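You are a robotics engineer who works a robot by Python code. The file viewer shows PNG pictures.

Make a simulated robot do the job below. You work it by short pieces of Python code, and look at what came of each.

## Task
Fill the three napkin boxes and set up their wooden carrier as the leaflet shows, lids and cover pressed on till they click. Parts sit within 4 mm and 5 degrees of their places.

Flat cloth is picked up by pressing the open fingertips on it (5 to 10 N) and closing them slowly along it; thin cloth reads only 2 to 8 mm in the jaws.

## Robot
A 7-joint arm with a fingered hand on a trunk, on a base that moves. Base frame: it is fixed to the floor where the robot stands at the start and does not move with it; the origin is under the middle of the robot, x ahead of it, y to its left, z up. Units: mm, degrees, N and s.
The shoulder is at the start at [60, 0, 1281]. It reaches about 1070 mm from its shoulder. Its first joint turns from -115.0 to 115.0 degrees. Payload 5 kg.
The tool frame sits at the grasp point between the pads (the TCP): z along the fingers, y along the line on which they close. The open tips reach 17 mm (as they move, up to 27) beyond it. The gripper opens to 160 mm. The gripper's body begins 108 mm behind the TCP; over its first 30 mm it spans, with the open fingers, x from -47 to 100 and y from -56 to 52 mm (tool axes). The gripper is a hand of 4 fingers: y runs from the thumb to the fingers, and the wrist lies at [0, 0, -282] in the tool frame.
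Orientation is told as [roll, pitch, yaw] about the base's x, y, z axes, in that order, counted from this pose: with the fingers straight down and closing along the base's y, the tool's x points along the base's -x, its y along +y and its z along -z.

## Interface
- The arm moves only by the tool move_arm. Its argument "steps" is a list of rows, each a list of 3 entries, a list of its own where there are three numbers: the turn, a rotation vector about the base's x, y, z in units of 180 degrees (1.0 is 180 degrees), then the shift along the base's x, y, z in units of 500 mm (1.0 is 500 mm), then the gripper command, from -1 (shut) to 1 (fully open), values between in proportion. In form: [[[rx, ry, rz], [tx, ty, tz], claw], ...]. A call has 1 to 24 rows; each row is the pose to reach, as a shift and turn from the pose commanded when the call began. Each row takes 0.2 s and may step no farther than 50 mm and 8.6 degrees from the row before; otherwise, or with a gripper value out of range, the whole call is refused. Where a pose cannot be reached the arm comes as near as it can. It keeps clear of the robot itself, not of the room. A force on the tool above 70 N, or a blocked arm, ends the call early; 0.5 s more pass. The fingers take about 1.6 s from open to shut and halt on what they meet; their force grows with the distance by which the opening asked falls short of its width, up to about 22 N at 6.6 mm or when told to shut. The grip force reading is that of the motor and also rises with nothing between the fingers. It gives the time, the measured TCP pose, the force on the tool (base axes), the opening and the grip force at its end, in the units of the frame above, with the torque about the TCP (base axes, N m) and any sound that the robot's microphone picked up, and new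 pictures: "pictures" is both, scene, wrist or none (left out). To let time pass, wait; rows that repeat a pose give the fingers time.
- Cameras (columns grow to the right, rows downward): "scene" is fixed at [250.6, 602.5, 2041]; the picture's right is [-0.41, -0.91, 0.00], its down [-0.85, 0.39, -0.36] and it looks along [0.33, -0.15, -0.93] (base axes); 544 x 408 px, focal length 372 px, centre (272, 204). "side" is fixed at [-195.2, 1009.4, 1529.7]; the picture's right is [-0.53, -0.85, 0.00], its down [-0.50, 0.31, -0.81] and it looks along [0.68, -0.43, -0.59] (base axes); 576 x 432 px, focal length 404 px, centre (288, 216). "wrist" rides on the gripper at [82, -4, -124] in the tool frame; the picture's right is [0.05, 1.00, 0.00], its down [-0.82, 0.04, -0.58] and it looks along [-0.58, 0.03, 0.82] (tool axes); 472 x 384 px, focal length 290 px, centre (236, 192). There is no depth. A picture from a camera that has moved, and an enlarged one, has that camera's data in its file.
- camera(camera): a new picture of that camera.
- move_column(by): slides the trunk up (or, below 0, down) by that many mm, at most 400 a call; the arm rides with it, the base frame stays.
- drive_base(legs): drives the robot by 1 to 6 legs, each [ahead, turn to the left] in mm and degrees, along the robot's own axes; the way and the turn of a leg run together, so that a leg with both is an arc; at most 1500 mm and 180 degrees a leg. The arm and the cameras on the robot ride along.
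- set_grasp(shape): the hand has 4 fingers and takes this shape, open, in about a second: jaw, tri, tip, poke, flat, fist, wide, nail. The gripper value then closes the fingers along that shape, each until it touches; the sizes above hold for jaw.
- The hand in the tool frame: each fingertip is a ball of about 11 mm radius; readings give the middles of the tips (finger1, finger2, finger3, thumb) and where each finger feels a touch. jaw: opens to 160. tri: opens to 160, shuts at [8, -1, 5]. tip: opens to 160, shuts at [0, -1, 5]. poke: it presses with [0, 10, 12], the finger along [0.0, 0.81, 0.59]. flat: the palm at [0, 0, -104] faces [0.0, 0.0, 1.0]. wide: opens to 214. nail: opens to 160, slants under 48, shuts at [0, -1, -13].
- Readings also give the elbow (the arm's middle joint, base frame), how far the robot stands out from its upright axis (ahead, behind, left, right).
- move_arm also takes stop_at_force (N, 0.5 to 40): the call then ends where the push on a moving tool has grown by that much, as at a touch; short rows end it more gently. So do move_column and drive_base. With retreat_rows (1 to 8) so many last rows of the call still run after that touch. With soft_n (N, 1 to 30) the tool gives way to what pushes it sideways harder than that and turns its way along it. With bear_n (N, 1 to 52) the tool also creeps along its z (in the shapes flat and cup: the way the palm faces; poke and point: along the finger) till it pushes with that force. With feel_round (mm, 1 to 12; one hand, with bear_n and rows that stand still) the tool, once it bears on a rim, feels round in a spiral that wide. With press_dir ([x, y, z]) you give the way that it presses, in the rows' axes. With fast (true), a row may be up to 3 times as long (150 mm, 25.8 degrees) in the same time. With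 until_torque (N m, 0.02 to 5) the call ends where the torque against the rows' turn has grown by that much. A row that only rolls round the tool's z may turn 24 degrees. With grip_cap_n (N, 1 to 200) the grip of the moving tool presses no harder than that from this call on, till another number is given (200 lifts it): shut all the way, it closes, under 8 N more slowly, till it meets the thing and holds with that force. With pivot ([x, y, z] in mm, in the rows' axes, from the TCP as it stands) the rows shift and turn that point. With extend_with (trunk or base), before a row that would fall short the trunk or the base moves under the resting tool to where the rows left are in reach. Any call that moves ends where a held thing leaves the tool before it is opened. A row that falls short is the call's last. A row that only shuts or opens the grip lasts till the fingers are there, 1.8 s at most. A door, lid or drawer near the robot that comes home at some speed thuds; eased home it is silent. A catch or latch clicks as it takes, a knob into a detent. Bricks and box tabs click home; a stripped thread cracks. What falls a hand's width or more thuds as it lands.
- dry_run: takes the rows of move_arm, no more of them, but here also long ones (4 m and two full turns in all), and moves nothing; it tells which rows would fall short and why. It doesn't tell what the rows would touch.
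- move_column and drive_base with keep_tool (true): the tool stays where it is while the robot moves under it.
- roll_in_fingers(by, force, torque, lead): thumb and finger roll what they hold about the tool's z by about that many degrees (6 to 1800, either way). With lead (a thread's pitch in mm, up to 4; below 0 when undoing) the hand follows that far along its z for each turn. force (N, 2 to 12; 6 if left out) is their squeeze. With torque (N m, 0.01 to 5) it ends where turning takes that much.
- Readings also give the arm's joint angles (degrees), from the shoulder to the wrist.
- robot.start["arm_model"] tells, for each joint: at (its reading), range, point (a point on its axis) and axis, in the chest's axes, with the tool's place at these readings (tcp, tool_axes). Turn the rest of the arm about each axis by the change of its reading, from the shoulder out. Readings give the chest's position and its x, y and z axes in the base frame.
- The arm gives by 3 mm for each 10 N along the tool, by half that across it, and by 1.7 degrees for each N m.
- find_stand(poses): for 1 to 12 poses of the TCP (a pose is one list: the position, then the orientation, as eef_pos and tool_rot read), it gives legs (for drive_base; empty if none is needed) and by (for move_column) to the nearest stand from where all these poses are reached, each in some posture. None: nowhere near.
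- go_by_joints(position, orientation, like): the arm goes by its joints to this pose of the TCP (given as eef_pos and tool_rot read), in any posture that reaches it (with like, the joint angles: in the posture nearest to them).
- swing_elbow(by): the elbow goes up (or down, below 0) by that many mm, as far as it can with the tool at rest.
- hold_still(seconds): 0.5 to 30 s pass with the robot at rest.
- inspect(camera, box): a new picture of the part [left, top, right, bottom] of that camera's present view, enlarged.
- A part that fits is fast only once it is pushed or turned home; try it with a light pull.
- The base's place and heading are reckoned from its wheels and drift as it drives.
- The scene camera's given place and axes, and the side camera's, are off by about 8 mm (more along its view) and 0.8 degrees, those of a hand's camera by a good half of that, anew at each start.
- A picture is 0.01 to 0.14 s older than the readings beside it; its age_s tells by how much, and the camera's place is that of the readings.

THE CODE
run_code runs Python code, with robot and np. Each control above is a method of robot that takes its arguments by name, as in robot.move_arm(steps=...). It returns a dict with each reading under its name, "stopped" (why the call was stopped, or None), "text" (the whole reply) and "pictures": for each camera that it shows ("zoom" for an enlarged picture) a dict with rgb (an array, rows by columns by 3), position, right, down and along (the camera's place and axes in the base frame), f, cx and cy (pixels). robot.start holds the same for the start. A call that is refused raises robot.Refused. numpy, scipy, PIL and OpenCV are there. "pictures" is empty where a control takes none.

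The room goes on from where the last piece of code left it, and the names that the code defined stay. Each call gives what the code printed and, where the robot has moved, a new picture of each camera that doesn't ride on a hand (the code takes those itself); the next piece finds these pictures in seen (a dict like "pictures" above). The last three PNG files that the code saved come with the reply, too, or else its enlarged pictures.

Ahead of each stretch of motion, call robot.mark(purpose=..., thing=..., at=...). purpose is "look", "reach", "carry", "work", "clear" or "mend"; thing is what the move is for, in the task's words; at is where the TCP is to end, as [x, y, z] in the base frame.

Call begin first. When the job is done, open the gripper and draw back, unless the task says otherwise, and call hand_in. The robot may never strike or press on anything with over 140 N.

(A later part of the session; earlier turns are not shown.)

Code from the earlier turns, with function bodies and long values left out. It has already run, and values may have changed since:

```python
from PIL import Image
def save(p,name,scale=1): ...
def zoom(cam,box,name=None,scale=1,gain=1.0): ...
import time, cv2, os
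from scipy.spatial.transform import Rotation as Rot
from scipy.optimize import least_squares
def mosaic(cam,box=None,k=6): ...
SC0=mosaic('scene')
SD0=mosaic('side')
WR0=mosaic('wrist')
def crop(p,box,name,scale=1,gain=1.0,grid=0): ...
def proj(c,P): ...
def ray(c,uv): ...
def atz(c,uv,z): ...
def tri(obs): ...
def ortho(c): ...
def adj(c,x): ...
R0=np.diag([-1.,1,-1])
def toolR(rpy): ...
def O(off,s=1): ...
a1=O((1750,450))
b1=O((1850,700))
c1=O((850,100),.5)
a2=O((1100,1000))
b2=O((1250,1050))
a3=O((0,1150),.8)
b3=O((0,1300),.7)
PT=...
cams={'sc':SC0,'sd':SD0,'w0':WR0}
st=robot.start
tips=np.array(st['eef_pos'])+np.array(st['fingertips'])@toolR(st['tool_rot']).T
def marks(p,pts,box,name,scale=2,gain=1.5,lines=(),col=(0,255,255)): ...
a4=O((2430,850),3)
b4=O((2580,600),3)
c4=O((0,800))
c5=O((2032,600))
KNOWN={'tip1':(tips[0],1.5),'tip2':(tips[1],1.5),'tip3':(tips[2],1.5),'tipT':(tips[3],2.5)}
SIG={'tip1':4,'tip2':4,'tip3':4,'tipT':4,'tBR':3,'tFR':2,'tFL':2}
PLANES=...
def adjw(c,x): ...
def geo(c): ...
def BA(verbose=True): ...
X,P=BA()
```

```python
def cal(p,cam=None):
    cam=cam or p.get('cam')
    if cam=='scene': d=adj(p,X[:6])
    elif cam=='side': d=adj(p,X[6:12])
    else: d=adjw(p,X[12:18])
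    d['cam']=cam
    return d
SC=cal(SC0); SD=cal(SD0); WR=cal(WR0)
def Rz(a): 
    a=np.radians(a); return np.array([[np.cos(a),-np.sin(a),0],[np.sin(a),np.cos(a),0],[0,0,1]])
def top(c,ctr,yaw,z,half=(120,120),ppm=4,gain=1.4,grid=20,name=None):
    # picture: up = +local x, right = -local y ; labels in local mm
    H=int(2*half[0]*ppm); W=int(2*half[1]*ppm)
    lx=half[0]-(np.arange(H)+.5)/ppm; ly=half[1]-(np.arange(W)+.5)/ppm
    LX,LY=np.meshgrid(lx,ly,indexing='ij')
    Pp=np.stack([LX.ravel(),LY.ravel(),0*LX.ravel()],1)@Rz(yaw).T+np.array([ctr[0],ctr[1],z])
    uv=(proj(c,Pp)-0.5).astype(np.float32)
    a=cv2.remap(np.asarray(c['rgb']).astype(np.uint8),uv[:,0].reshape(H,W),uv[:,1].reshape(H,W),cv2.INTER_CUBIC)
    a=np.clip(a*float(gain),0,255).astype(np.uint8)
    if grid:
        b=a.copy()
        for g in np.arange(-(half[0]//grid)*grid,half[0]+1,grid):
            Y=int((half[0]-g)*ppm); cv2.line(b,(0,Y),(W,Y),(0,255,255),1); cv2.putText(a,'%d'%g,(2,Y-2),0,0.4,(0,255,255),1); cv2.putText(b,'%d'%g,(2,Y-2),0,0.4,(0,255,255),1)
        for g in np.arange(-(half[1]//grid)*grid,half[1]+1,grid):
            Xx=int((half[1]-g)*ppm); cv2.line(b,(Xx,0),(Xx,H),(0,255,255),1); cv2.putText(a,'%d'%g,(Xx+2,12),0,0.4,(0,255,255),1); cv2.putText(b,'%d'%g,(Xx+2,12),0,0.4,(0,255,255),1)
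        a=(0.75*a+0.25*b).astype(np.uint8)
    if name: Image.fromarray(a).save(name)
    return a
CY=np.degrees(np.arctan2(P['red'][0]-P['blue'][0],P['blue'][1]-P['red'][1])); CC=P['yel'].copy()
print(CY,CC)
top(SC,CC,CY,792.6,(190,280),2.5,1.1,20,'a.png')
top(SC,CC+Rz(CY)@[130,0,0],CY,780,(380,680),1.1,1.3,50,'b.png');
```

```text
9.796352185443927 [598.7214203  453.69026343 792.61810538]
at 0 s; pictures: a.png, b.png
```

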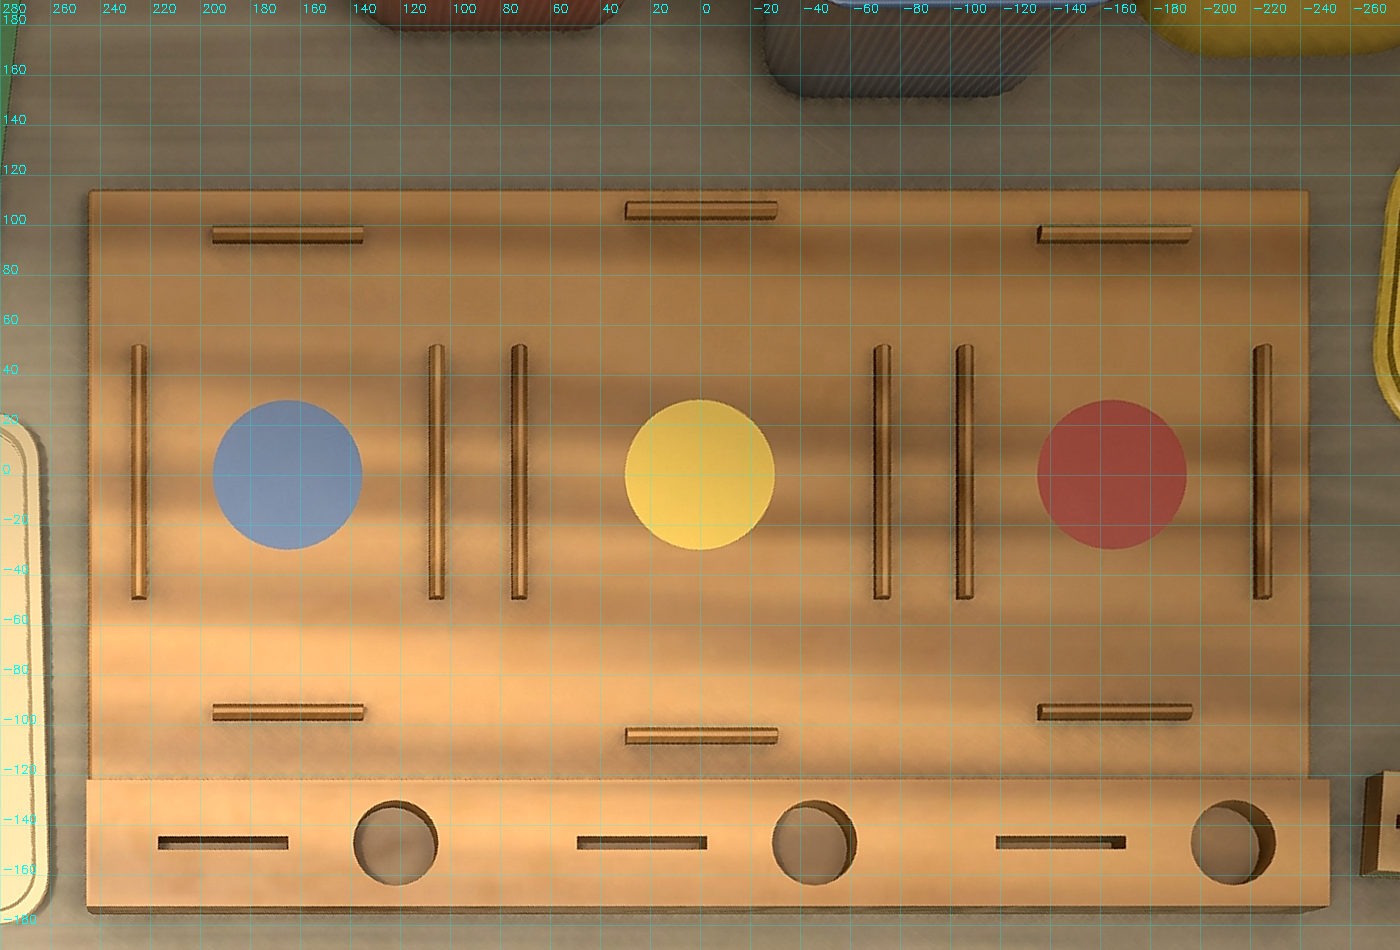

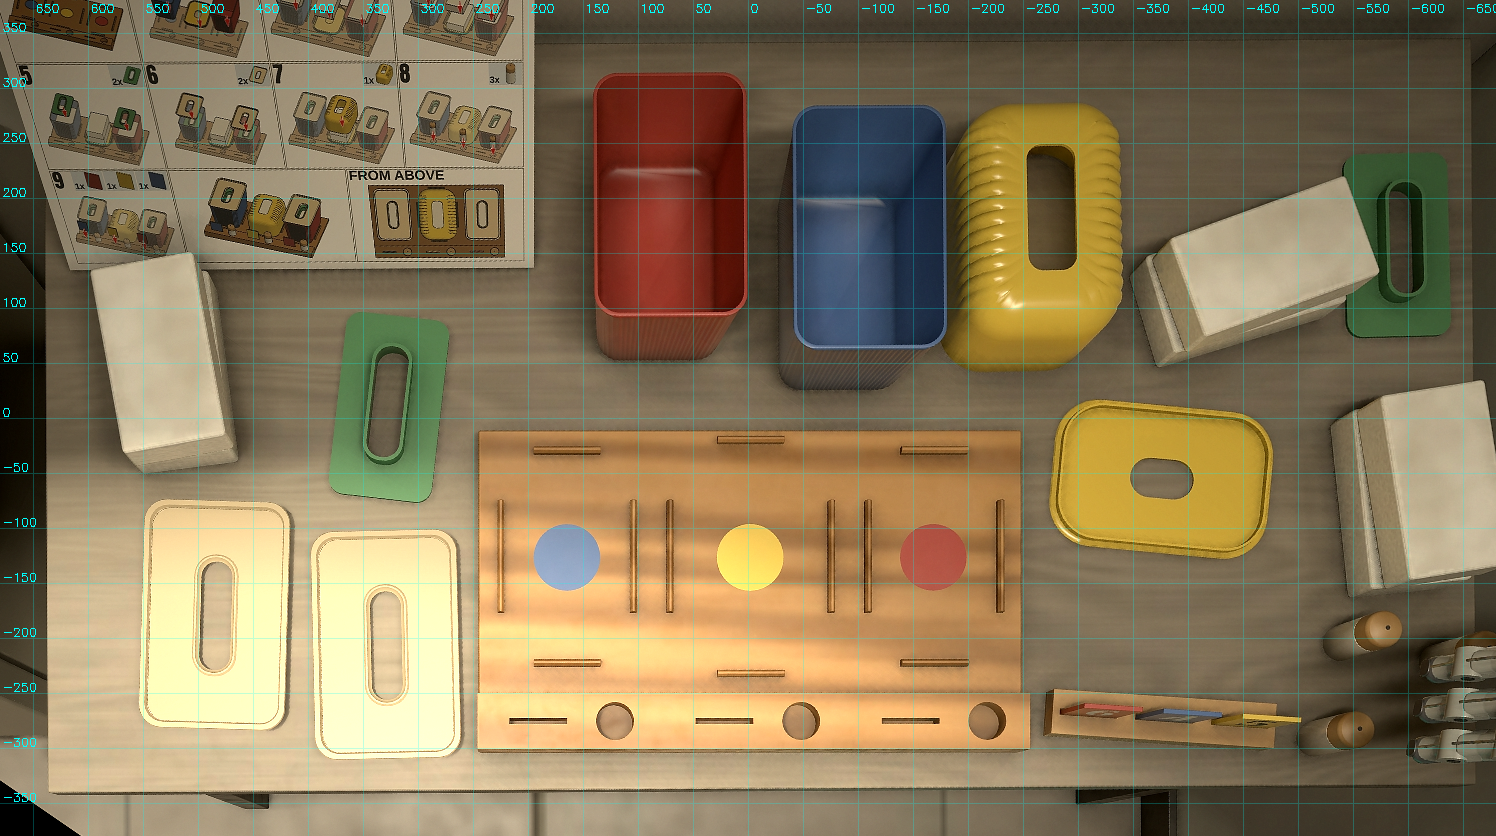

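```python
from scipy.ndimage import map_coordinates, gaussian_filter
def rrect(L,W,r,step=4):
    # local outline, L along x, W along y
    r=min(r,W/2-1e-3,L/2-1e-3); a=L/2-r; b=W/2-r; pts=[]
    nl,nw,nc=step if isinstance(step,tuple) else (24,16,6)
    for (sx,sy,a0) in [(1,1,0),(-1,1,90),(-1,-1,180),(1,-1,270)]:
        for t in (np.arange(nc)+.5)/nc:
            an=np.radians(a0+90*t); pts.append([sx*a+r*np.cos(an),sy*b+r*np.sin(an),np.cos(an),np.sin(an)])
        if a0==0:   pts+=[[a-2*a*t,W/2,0,1] for t in (np.arange(nl)+.5)/nl]
        if a0==90:  pts+=[[-L/2,b-2*b*t,-1,0] for t in (np.arange(nw)+.5)/nw]
        if a0==180: pts+=[[-a+2*a*t,-W/2,0,-1] for t in (np.arange(nl)+.5)/nl]
        if a0==270: pts+=[[L/2,-b+2*b*t,1,0] for t in (np.arange(nw)+.5)/nw]
    return np.array(pts)
def rr3(q):
    o=rrect(q['L'],q['W'],q['r'])
    M=Rz(q['yaw'])@Rot.from_euler('xy',[q.get('rx',0),q.get('ry',0)],degrees=True).as_matrix()
    Pp=np.c_[o[:,:2],0*o[:,0]]@M.T+[q['x'],q['y'],q['z']]
    N=np.c_[o[:,2:],0*o[:,0]]@M.T
    return Pp,N,o
def loop(q): 
    p=rr3(q)[0]; return np.vstack([p,p[:1]])
def samp(c,uv):
    im=c['rgb']; sh=uv.shape[:-1]; u=(uv.reshape(-1,2)-0.5).astype(np.float32)
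    n=len(u); pad=(-n)%100
    u=np.vstack([u,np.zeros((pad,2),np.float32)]).reshape(-1,100,2)
    v=cv2.remap(np.asarray(im).astype(np.uint8),u[...,0],u[...,1],cv2.INTER_LINEAR).reshape(-1,3)[:n]
    return v.reshape(sh+(3,)).astype(float)
def fitrr(q,views,free,rng=(6,4,3,2),mask=None,feat=None,verbose=True):
    q=dict(q)
    for R_ in rng:
        Pp,N,o=rr3(q); T=np.cross([0,0,1],N); obs=[]
        for vi,c in enumerate(views):
            uv=proj(c,Pp); t=proj(c,Pp+T*.5)-uv; t/=np.linalg.norm(t,axis=1,keepdims=True)
            n=np.c_[t[:,1],-t[:,0]]; sg=np.sign(((proj(c,Pp+N*.5)-uv)*n).sum(1)); n*=sg[:,None]
            ppm=c['f']/np.median((Pp-c['position'])@c['along'])
            Rp=R_*ppm; s=np.arange(-Rp-2,Rp+2.01,0.5)
            I=np.mean([samp(c,uv[:,None]+n[:,None]*s[None,:,None]+t[:,None]*k) for k in(-2,-1,0,1,2)],0)
            I=gaussian_filter(I,(0,1.5,0))
            if feat is None: g=np.linalg.norm(np.gradient(I,axis=1),axis=2)
            else: g=-np.gradient(feat(I),axis=1)
            g=g*np.exp(-0.5*(s/(1.2*Rp))**2)
            j=g[:,3:-3].argmax(1)+3; ii=np.arange(len(j))
            den=g[ii,j-1]-2*g[ii,j]+g[ii,j+1]; dj=np.clip(np.where(den<-1e-9,0.5*(g[ii,j-1]-g[ii,j+1])/np.minimum(den,-1e-9),0),-1,1)
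            e=uv+n*(s[j]+dj*.5)[:,None]
            H_,W_=c['rgb'].shape[:2]
            ok=(g[ii,j]>0.15*np.percentile(g[ii,j],70))&(uv[:,0]>5)&(uv[:,1]>5)&(uv[:,0]<W_-5)&(uv[:,1]<H_-5)
            if mask is not None: ok&=mask(vi,o,uv)
            obs.append((c,e,n,ok,ppm))
        def res(x):
            qq=dict(q); qq.update(zip(free,x)); Pq=rr3(qq)[0]
            return np.concatenate([(((proj(c,Pq)-e)*n).sum(1)/ppm)[ok] for c,e,n,ok,ppm in obs])
        s_=least_squares(res,[q.get(k,0) for k in free],loss='cauchy',f_scale=max(0.3,R_/8))
        q.update(zip(free,s_.x))
    rr=res(s_.x)
    if verbose: print({k:round(float(v),1) for k,v in q.items()},'med',np.median(abs(rr)).round(2),'in',(abs(rr)<.7).mean().round(2))
    return q
def show(views,qs,name,pad=40,size=640,gain=1.4,extra=()):
    ims=[]
    for c in views:
        L=[loop(q) for q in qs]+list(extra); uv=proj(c,np.vstack(L)); H_,W_=c['rgb'].shape[:2]
        m=(uv.min(0)+uv.max(0))/2; h=min((uv.max(0)-uv.min(0)).max()/2+pad,min(H_,W_)/2-1)
        m=np.clip(m,h,[W_-h,H_-h]); b=[m[0]-h,m[1]-h,m[0]+h,m[1]+h]
        a=marks(c,[],b,None,size/(2*h),gain,L); ims.append(cv2.resize(a,(size,size)))
    a=np.hstack(ims)
    if name: Image.fromarray(a).save(name)
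    return a
def loc(x,y,z=0): return np.array([CC[0],CC[1],0])+Rz(CY)@[x,y,z]
def from780(lx,ly,z):  # position seen in the z=780 top view -> true place at height z
    p=loc(lx+130,ly,780); return atz(SC,proj(SC,p),z)[0]
V=[SC,SD]
Q={}
p=from780(204,71,907); Q['red']=fitrr(dict(x=p[0],y=p[1],z=907,yaw=CY,L=197,W=124,r=18),V,['x','y','z','yaw','L','W','r'],rng=(10,6,4,3,2),feat=lambda I:I[...,0]-I[...,1])
p=from780(174,-110,907); Q['blue']=fitrr(dict(x=p[0],y=p[1],z=907,yaw=CY,L=197,W=124,r=18),V,['x','y','z','yaw','L','W','r'],rng=(10,6,4,3,2),feat=lambda I:I[...,2]-0.5*I[...,0])
p=from780(191,-276,885); Q['coverhole']=fitrr(dict(x=p[0],y=p[1],z=885,yaw=CY,L=102,W=40,r=12),V,['x','y','z','yaw','L','W','r'],rng=(10,6,4,3,2),feat=lambda I:-I[...,0])
show(V,[Q['red']],'a.png');show(V,[Q['blue']],'b.png');show(V,[Q['coverhole']],'c.png',pad=170);
```

```text
{'x': 849.5, 'y': 581.5, 'z': 904.4, 'yaw': 10.1, 'L': 200.3, 'W': 125.8, 'r': 20.4} med 0.11 in 0.92
{'x': 850.9, 'y': 416.0, 'z': 904.6, 'yaw': 10.1, 'L': 199.6, 'W': 125.6, 'r': 20.3} med 0.04 in 1.0
{'x': 906.4, 'y': 264.4, 'z': 879.0, 'yaw': 11.0, 'L': 104.1, 'W': 40.7, 'r': 12.6} med 0.06 in 0.89
at 0 s; pictures: a.png, b.png, c.png
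```

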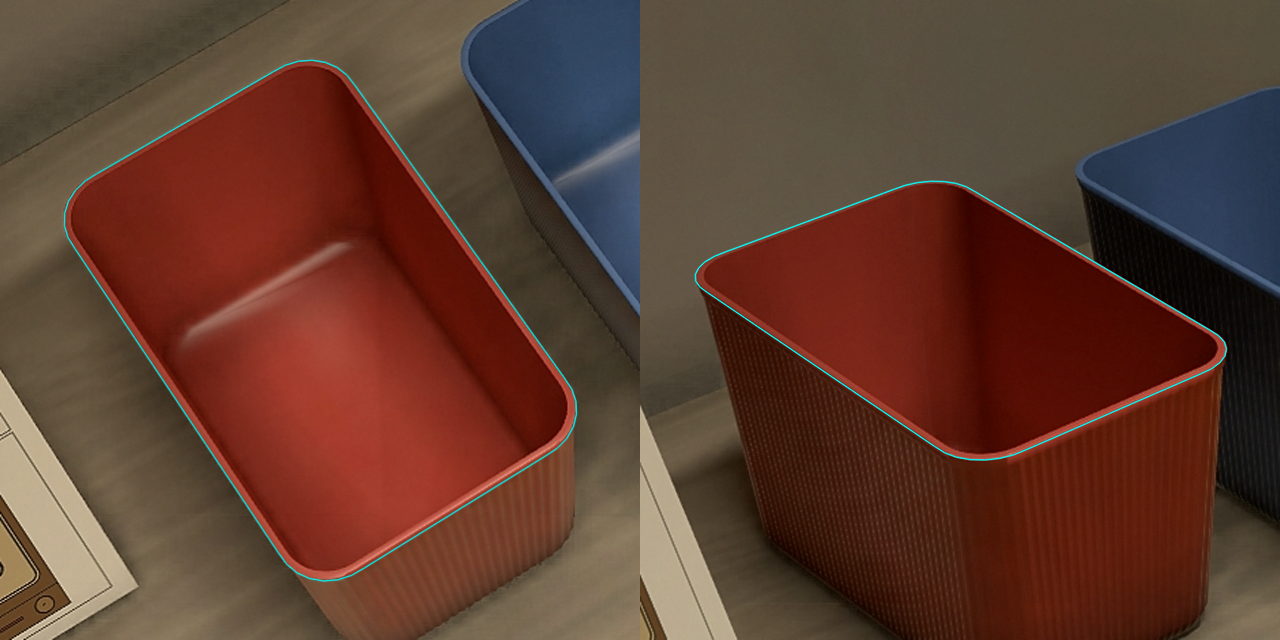

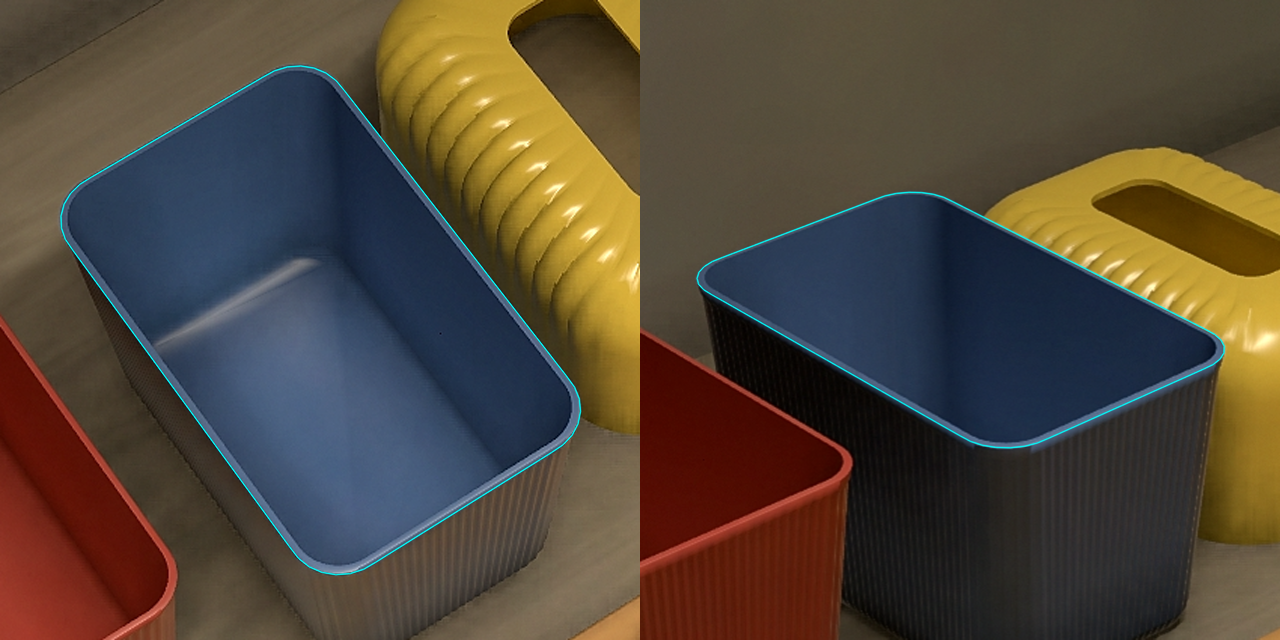

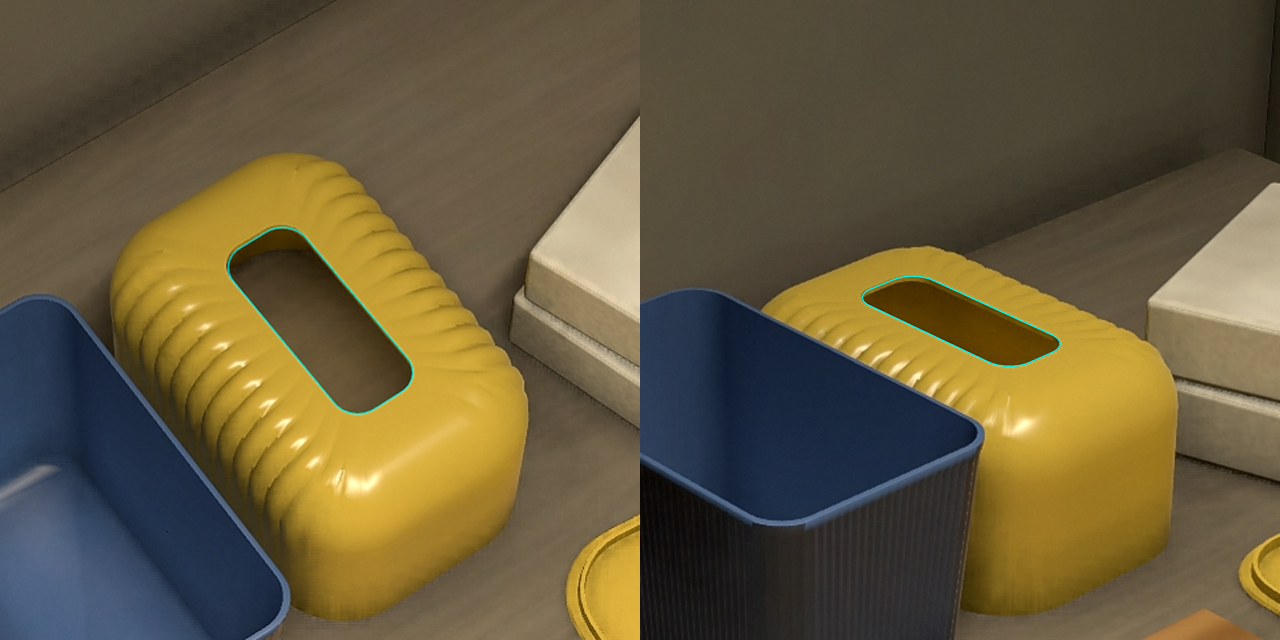

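```python
yf=lambda I:I[...,0]+I[...,1]-2*I[...,2]
p=from780(-55,-375,782); Q['ybase']=fitrr(dict(x=p[0],y=p[1],z=782,yaw=CY+84,L=198,W=134,r=40),V,['x','y','z','yaw','L','W','r'],rng=(8,5,3,2),feat=yf)
Q['yhole']=fitrr(dict(Q['ybase'],L=57,W=36,r=17),V,['x','y','z','yaw','L','W','r'],rng=(4,3,2),feat=lambda I:-yf(I))
p=from780(-205,329,790); Q['lid1']=fitrr(dict(x=p[0],y=p[1],z=790,yaw=CY+1,L=205,W=131,r=22),V,['x','y','z','yaw','L','W','r'],rng=(8,5,3,2),feat=lambda I:I[...,0])
p=from780(-178,484,790); Q['lid2']=fitrr(dict(x=p[0],y=p[1],z=790,yaw=CY-1,L=205,W=131,r=22),V,['x','y','z','yaw','L','W','r'],rng=(8,5,3,2),feat=lambda I:I[...,0])
gf=lambda I:I[...,1]-I[...,0]
p=from780(10,326,782); Q['g1']=fitrr(dict(x=p[0],y=p[1],z=782,yaw=CY-6,L=167,W=95,r=14),V,['x','y','z','yaw','L','W','r'],rng=(8,5,3,2),feat=gf)
p=from780(158,-590,782); Q['g2']=fitrr(dict(Q['g1'],x=p[0],y=p[1],yaw=CY+1),[SC,WR],['x','y','yaw'],rng=(8,5,3,2),feat=gf)
show(V,[Q['ybase'],Q['yhole']],'a.png',size=760);show(V,[Q['lid1']],'b.png',size=760,gain=1);show(V,[Q['g1']],'c.png',size=760);
```

```text
{'x': 735.0, 'y': 97.1, 'z': 782.5, 'yaw': 94.4, 'L': 198.5, 'W': 133.6, 'r': 40.2} med 0.06 in 0.77
{'x': 735.1, 'y': 97.1, 'z': 783.7, 'yaw': 94.5, 'L': 57.5, 'W': 35.7, 'r': 18.1} med 0.08 in 1.0
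{'x': 465.0, 'y': 763.0, 'z': 797.2, 'yaw': 11.1, 'L': 203.8, 'W': 130.4, 'r': 20.5} med 0.18 in 0.88
{'x': 465.2, 'y': 918.7, 'z': 797.6, 'yaw': 8.1, 'L': 203.7, 'W': 130.3, 'r': 20.3} med 0.11 in 0.88
{'x': 679.4, 'y': 798.2, 'z': 784.4, 'yaw': 3.3, 'L': 166.0, 'W': 94.0, 'r': 14.3} med 0.12 in 1.0
{'x': 979.8, 'y': -78.2, 'z': 784.4, 'yaw': 11.0, 'L': 166.0, 'W': 94.0, 'r': 14.3} med 0.54 in 0.55
at 0 s; pictures: a.png, b.png, c.png
```

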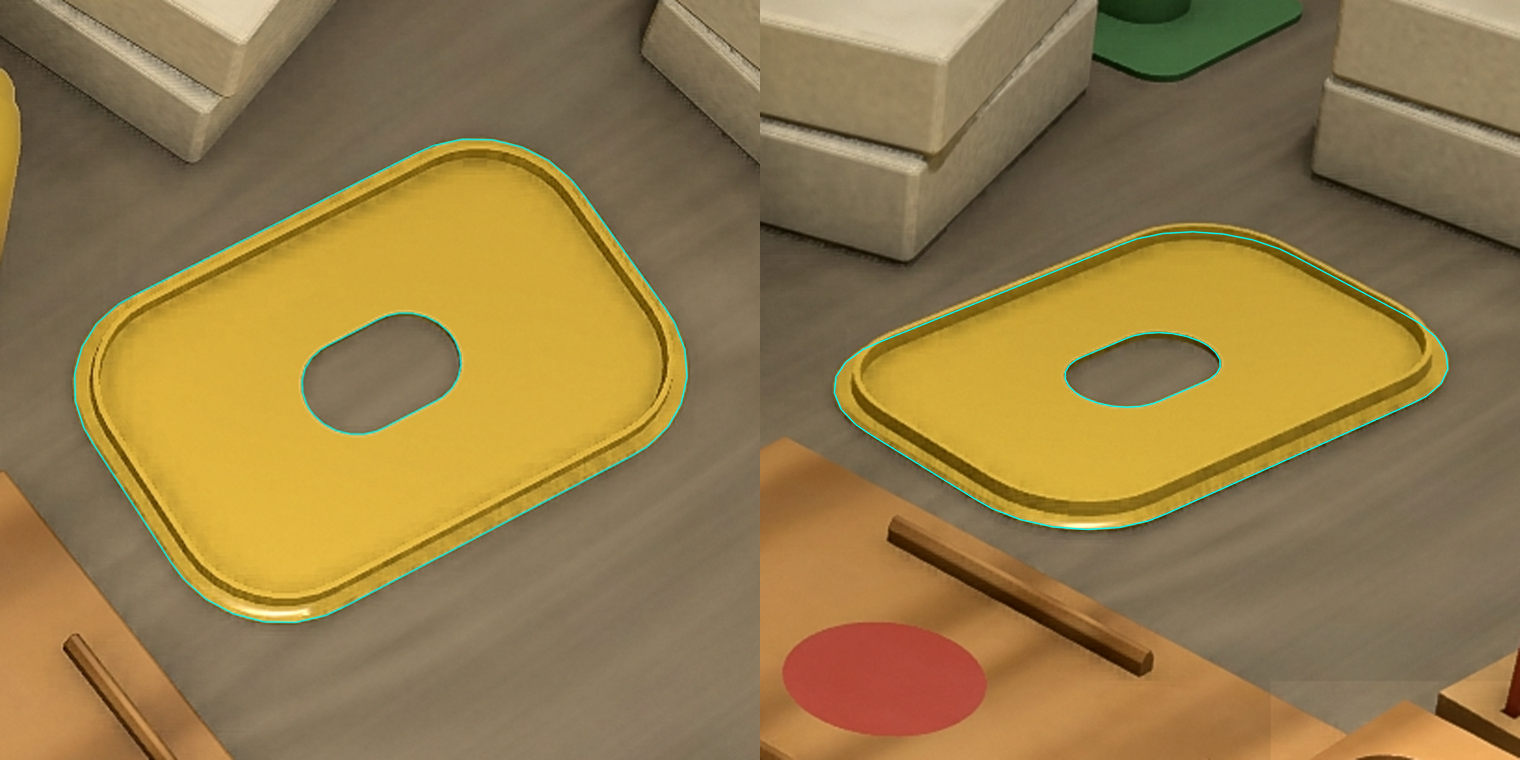

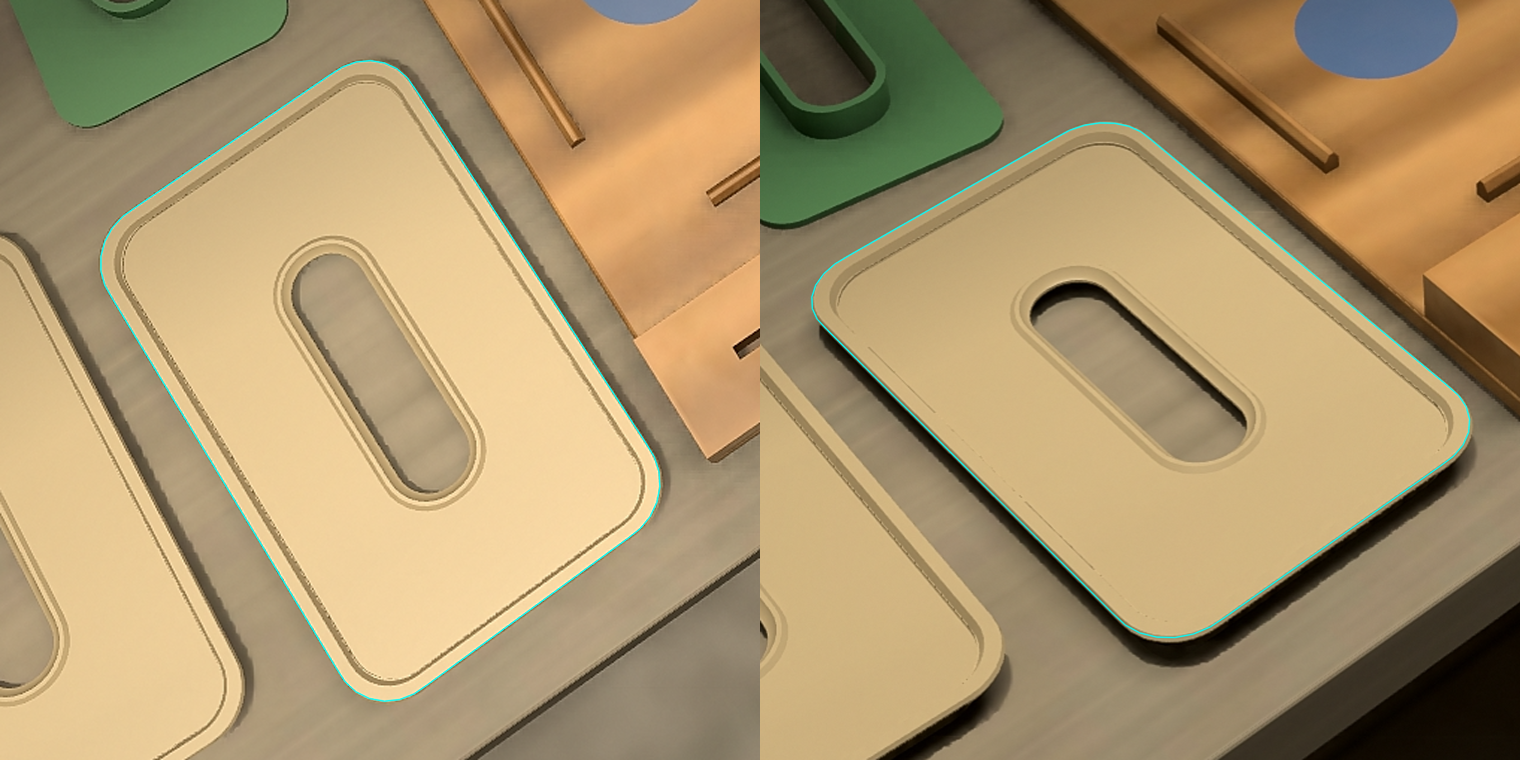

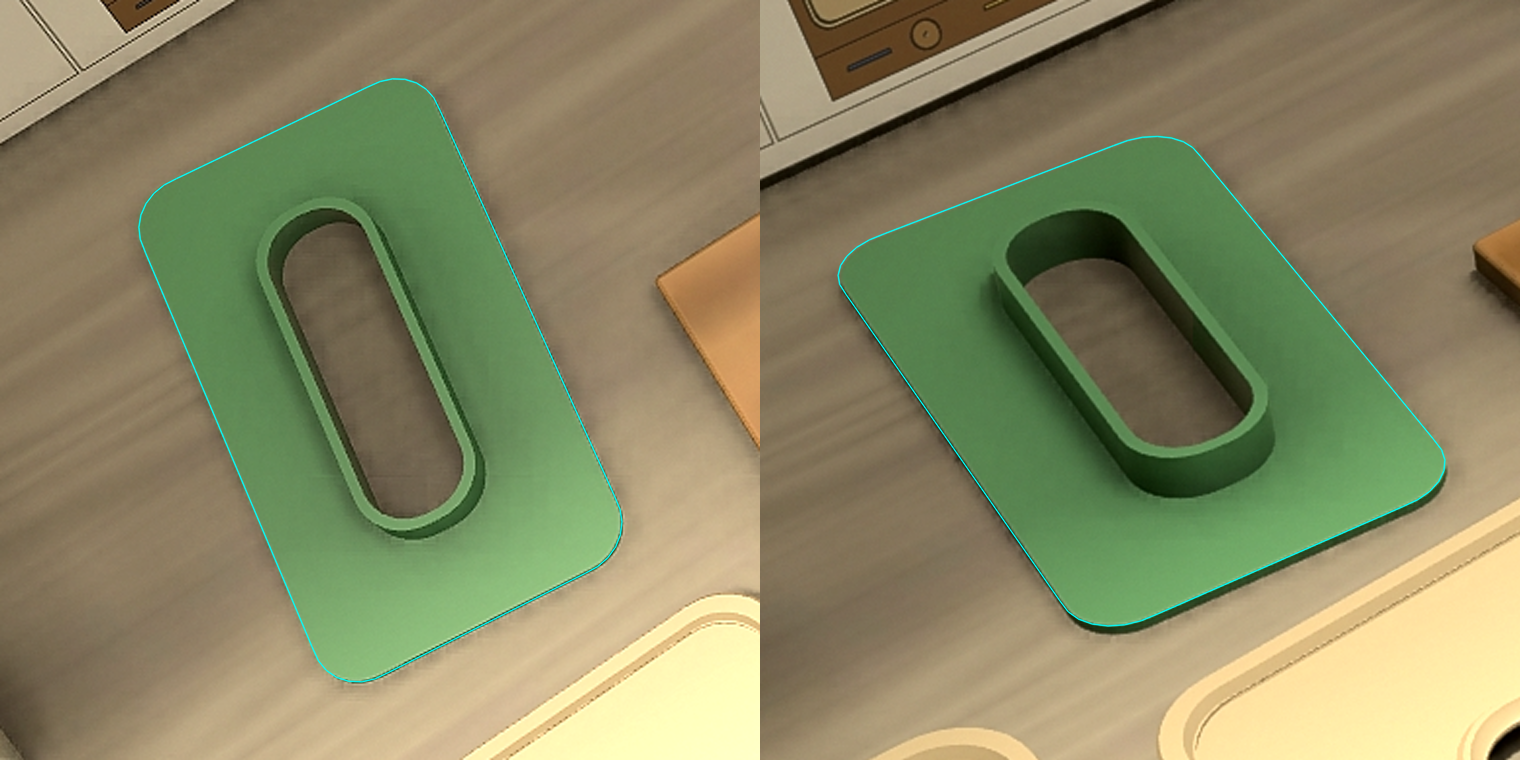

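```python
def quad(pts):
    pts=np.array(pts); c=pts.mean(0); e1=(pts[1]-pts[0]+pts[2]-pts[3])/2; e2=(pts[3]-pts[0]+pts[2]-pts[1])/2
    if np.linalg.norm(e1)<np.linalg.norm(e2): e1,e2=e2,e1
    yaw=(np.degrees(np.arctan2(e1[1],e1[0]))+45)%180-45
    return dict(x=c[0],y=c[1],z=c[2],yaw=yaw,L=np.linalg.norm(e1),W=np.linalg.norm(e2),r=3)
def T2(u,v): return tri([(SC,u),(SD,v)])[0]
lum=lambda I:I.mean(-1)
Q['pA']=quad([T2(a3(484,268),b3(428,103)),T2(a3(629,435),b3(584,209)),T2(a3(519,531),b3(450,298)),T2(a3(379,360),b3(297,181))])
Q['pB']=quad([T2(a1(219,112),b1(173,84)),T2(a1(334,178),b1(294,110)),T2(a1(199,352),b1(207,205)),T2(a1(82,283),b1(77,176))])
Q['pC']=quad([T2(a1(536,213),b1(491,116)),T2(a1(731,372),b1(718,184)),T2(a1(640,459),b1(657,236)),T2(a1(442,297),b1(425,163))])
for k in ['pA','pB','pC']:
    print(Q[k]); Q[k]=fitrr(Q[k],V,['x','y','z','yaw','L','W'],rng=(3,2,2),feat=lum)
Q['g1c']=fitrr(dict(Q['g1'],z=798,L=104,W=36,r=17),V,['z','L','W','r'],rng=(4,3,2),feat=lum)
Q['ylip']=fitrr(dict(Q['ybase'],z=790,L=186,W=121,r=34),V,['z','L','W','r'],rng=(3,2,1.5),feat=lum)
Q['ylipi']=fitrr(dict(Q['ybase'],z=790,L=182,W=117,r=32),V,['z','L','W','r'],rng=(3,2,1.5),feat=lambda I:-lum(I))
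def box3(q,zs): return [dict(q,z=z) for z in zs]
show(V,box3(Q['pA'],[Q['pA']['z'],821]),'a.png',size=760,gain=1.2);show(V,box3(Q['pB'],[Q['pB']['z'],821]),'b.png',size=760,gain=1.2);show(V,box3(Q['pC'],[Q['pC']['z'],821]),'c.png',size=760,gain=1.2);
```

```text
{'x': np.float64(666.3194201421386), 'y': np.float64(988.3580108926421), 'z': np.float64(858.6055060007061), 'yaw': np.float64(20.34876000046532), 'L': np.float64(158.06667598221773), 'W': np.float64(87.20694078680869), 'r': 3}
{'x': 666.5, 'y': 988.5, 'z': 858.8, 'yaw': 20.1, 'L': 158.9, 'W': 89.1, 'r': 3.0} med 0.07 in 0.9
{'x': np.float64(909.3879105674725), 'y': np.float64(64.46214776886141), 'z': np.float64(859.9540462225568), 'yaw': np.float64(119.67159407930393), 'L': np.float64(157.42467720067842), 'W': np.float64(86.13645210680093), 'r': 3}
{'x': 910.0, 'y': 64.0, 'z': 858.0, 'yaw': 119.7, 'L': 159.5, 'W': 89.2, 'r': 3.0} med 0.17 in 0.88
{'x': np.float64(746.3597258412217), 'y': np.float64(-111.94976116476202), 'z': np.float64(859.366064409259), 'yaw': np.float64(18.94323468739941), 'L': np.float64(156.7945748209584), 'W': np.float64(87.91684778276573), 'r': 3}
{'x': 746.8, 'y': -112.9, 'z': 858.0, 'yaw': 18.7, 'L': 159.0, 'W': 89.8, 'r': 3.0} med 0.13 in 0.85
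{'x': 679.4, 'y': 798.2, 'z': 797.9, 'yaw': 3.3, 'L': 105.9, 'W': 36.0, 'r': 16.2} med 0.09 in 1.0
{'x': 735.0, 'y': 97.1, 'z': 789.2, 'yaw': 94.4, 'L': 188.2, 'W': 122.9, 'r': 36.8} med 0.06 in 0.82
{'x': 735.0, 'y': 97.1, 'z': 789.0, 'yaw': 94.4, 'L': 183.7, 'W': 118.8, 'r': 34.4} med 0.04 in 1.0
at 0 s; pictures: a.png, b.png, c.png
```

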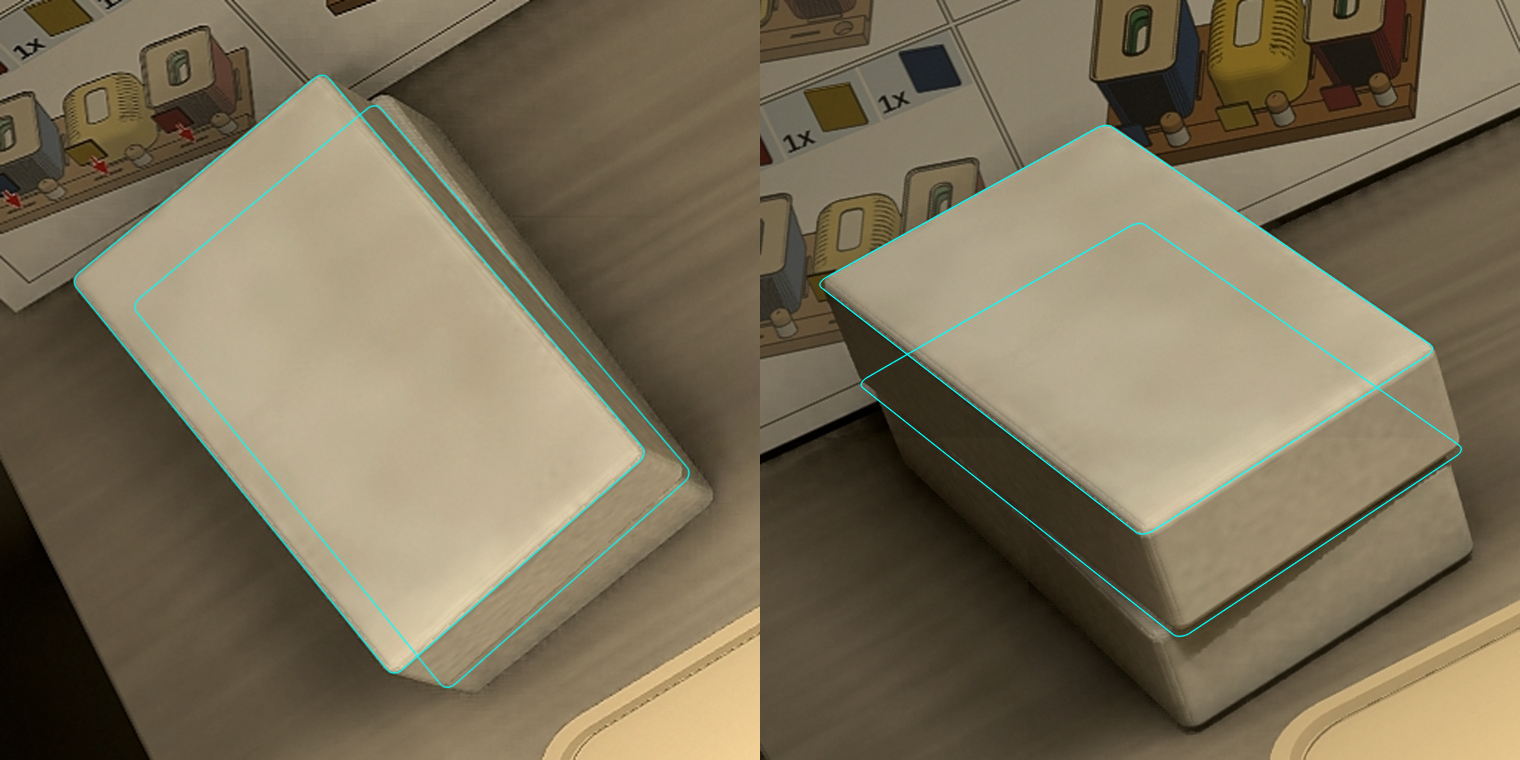

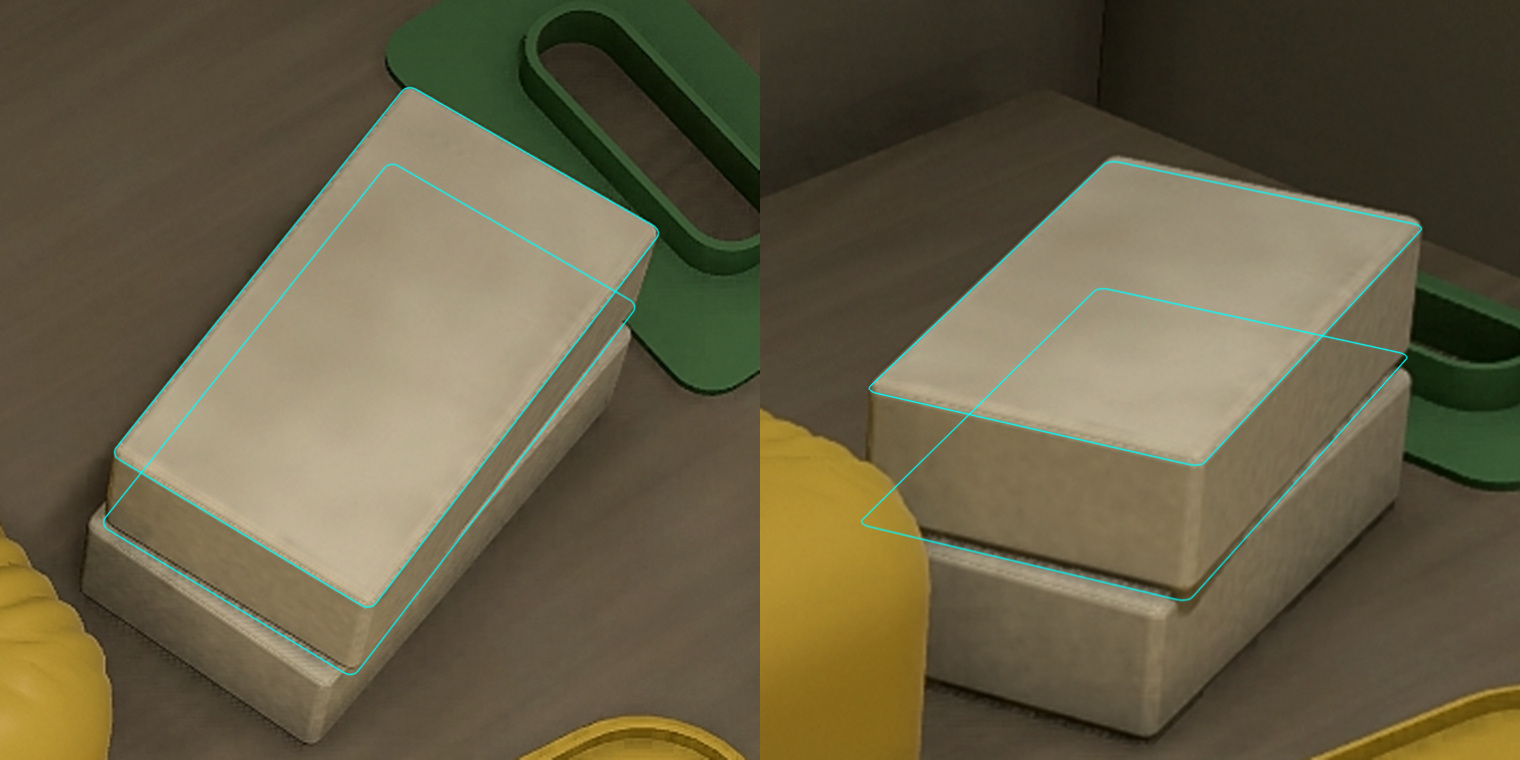

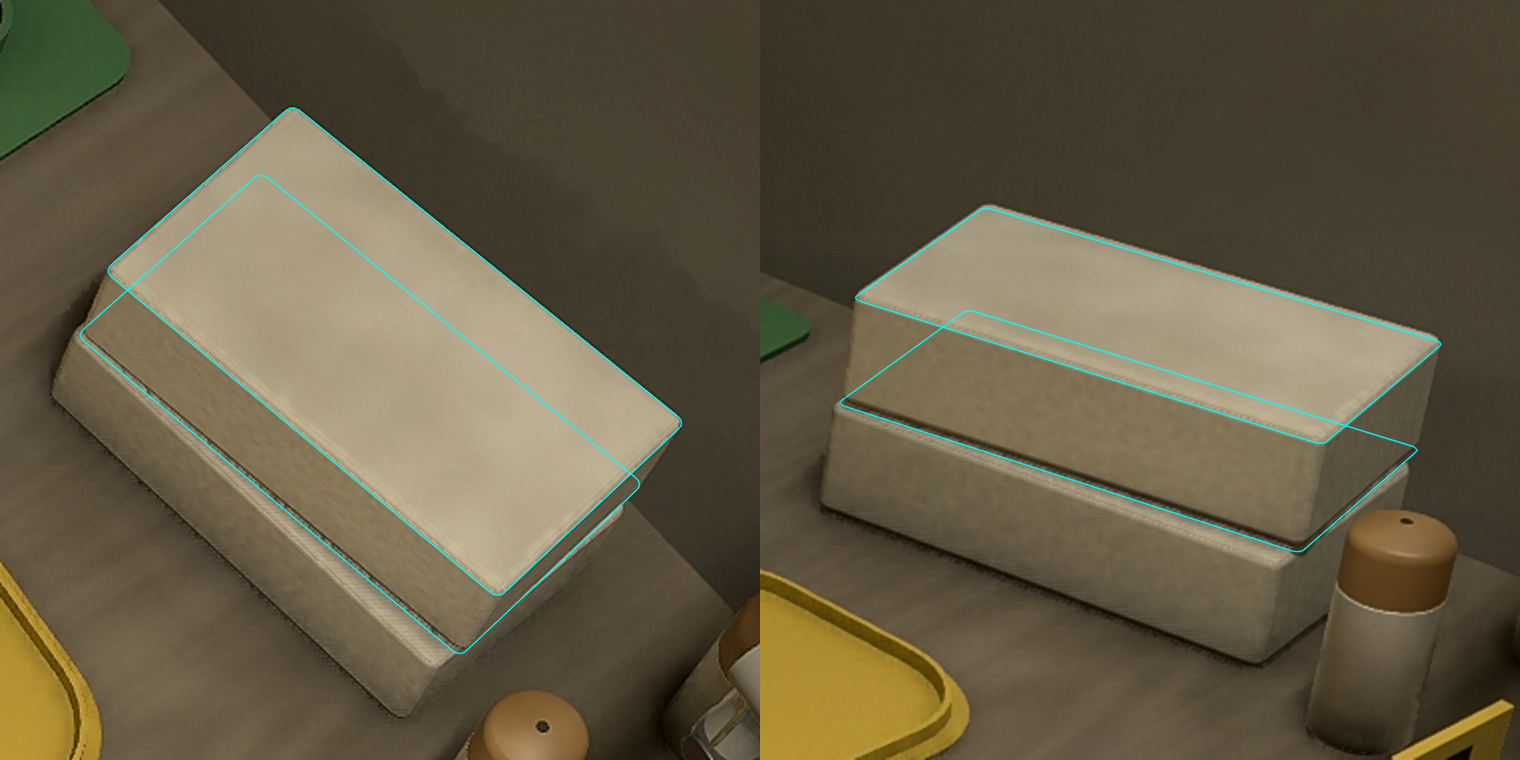

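```python
crop(SC0,[1900,1250,3264,2448],'a.png',0.8,1.6,100)
crop(SD0,[2200,700,3456,2592],'b.png',0.55,1.8,200)
def tolocal(p): 
    p=np.asarray(p,float); return Rz(-CY)@(p-np.array([CC[0],CC[1],0]))
for k,q in Q.items(): print(k,tolocal([q['x'],q['y'],q['z']]).round(1),round(q['yaw']-CY,1))
for k in ['tFR','tFL','tBR','jarA','jarB','jarC','h1','h2','h3','lfBR','lfBL']: print(k,tolocal(P[k]).round(1))
print(tolocal([0,0,0]))
```

```text
red [268.9  83.3 904.4] 0.3
blue [242.1 -80.1 904.6] 0.3
coverhole [ 271.  -238.9  879. ] 1.2
ybase [  73.6 -374.6  782.5] 84.6
yhole [  73.7 -374.6  783.7] 84.7
lid1 [-79.1 327.5 797.2] 1.3
lid2 [-52.5 481.  797.6] -1.7
g1 [138.1 325.8 784.4] -6.5
g2 [ 285.1 -589.   784.4] 1.2
pA [157.8 515.5 858.8] 10.3
pB [ 240.4 -437.   858. ] 109.9
pC [  49.5 -583.5  858. ] 8.9
g1c [138.1 325.8 797.9] -6.5
ylip [  73.6 -374.6  789.2] 84.6
ylipi [  73.6 -374.6  789. ] 84.6
tFR [-202.4 -660.7  779.8]
tFL [-210.5  633.3  779.8]
tBR [ 470.6 -657.9  779.8]
jarA [-161.6 -512.6  852.9]
jarB [ -75.  -536.8  852.9]
jarC [ -92.5 -623.9  852.9]
h1 [-149.9  122.8  812.7]
h2 [-149.7  -41.7  812.7]
h3 [-149.5 -206.8  812.6]
lfBR [263.8 194.9 785.5]
lfBL [261.9 612.7 786.7]
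[-667.18523251 -345.20437393    0.        ]
at 0 s; pictures: a.png, b.png
```

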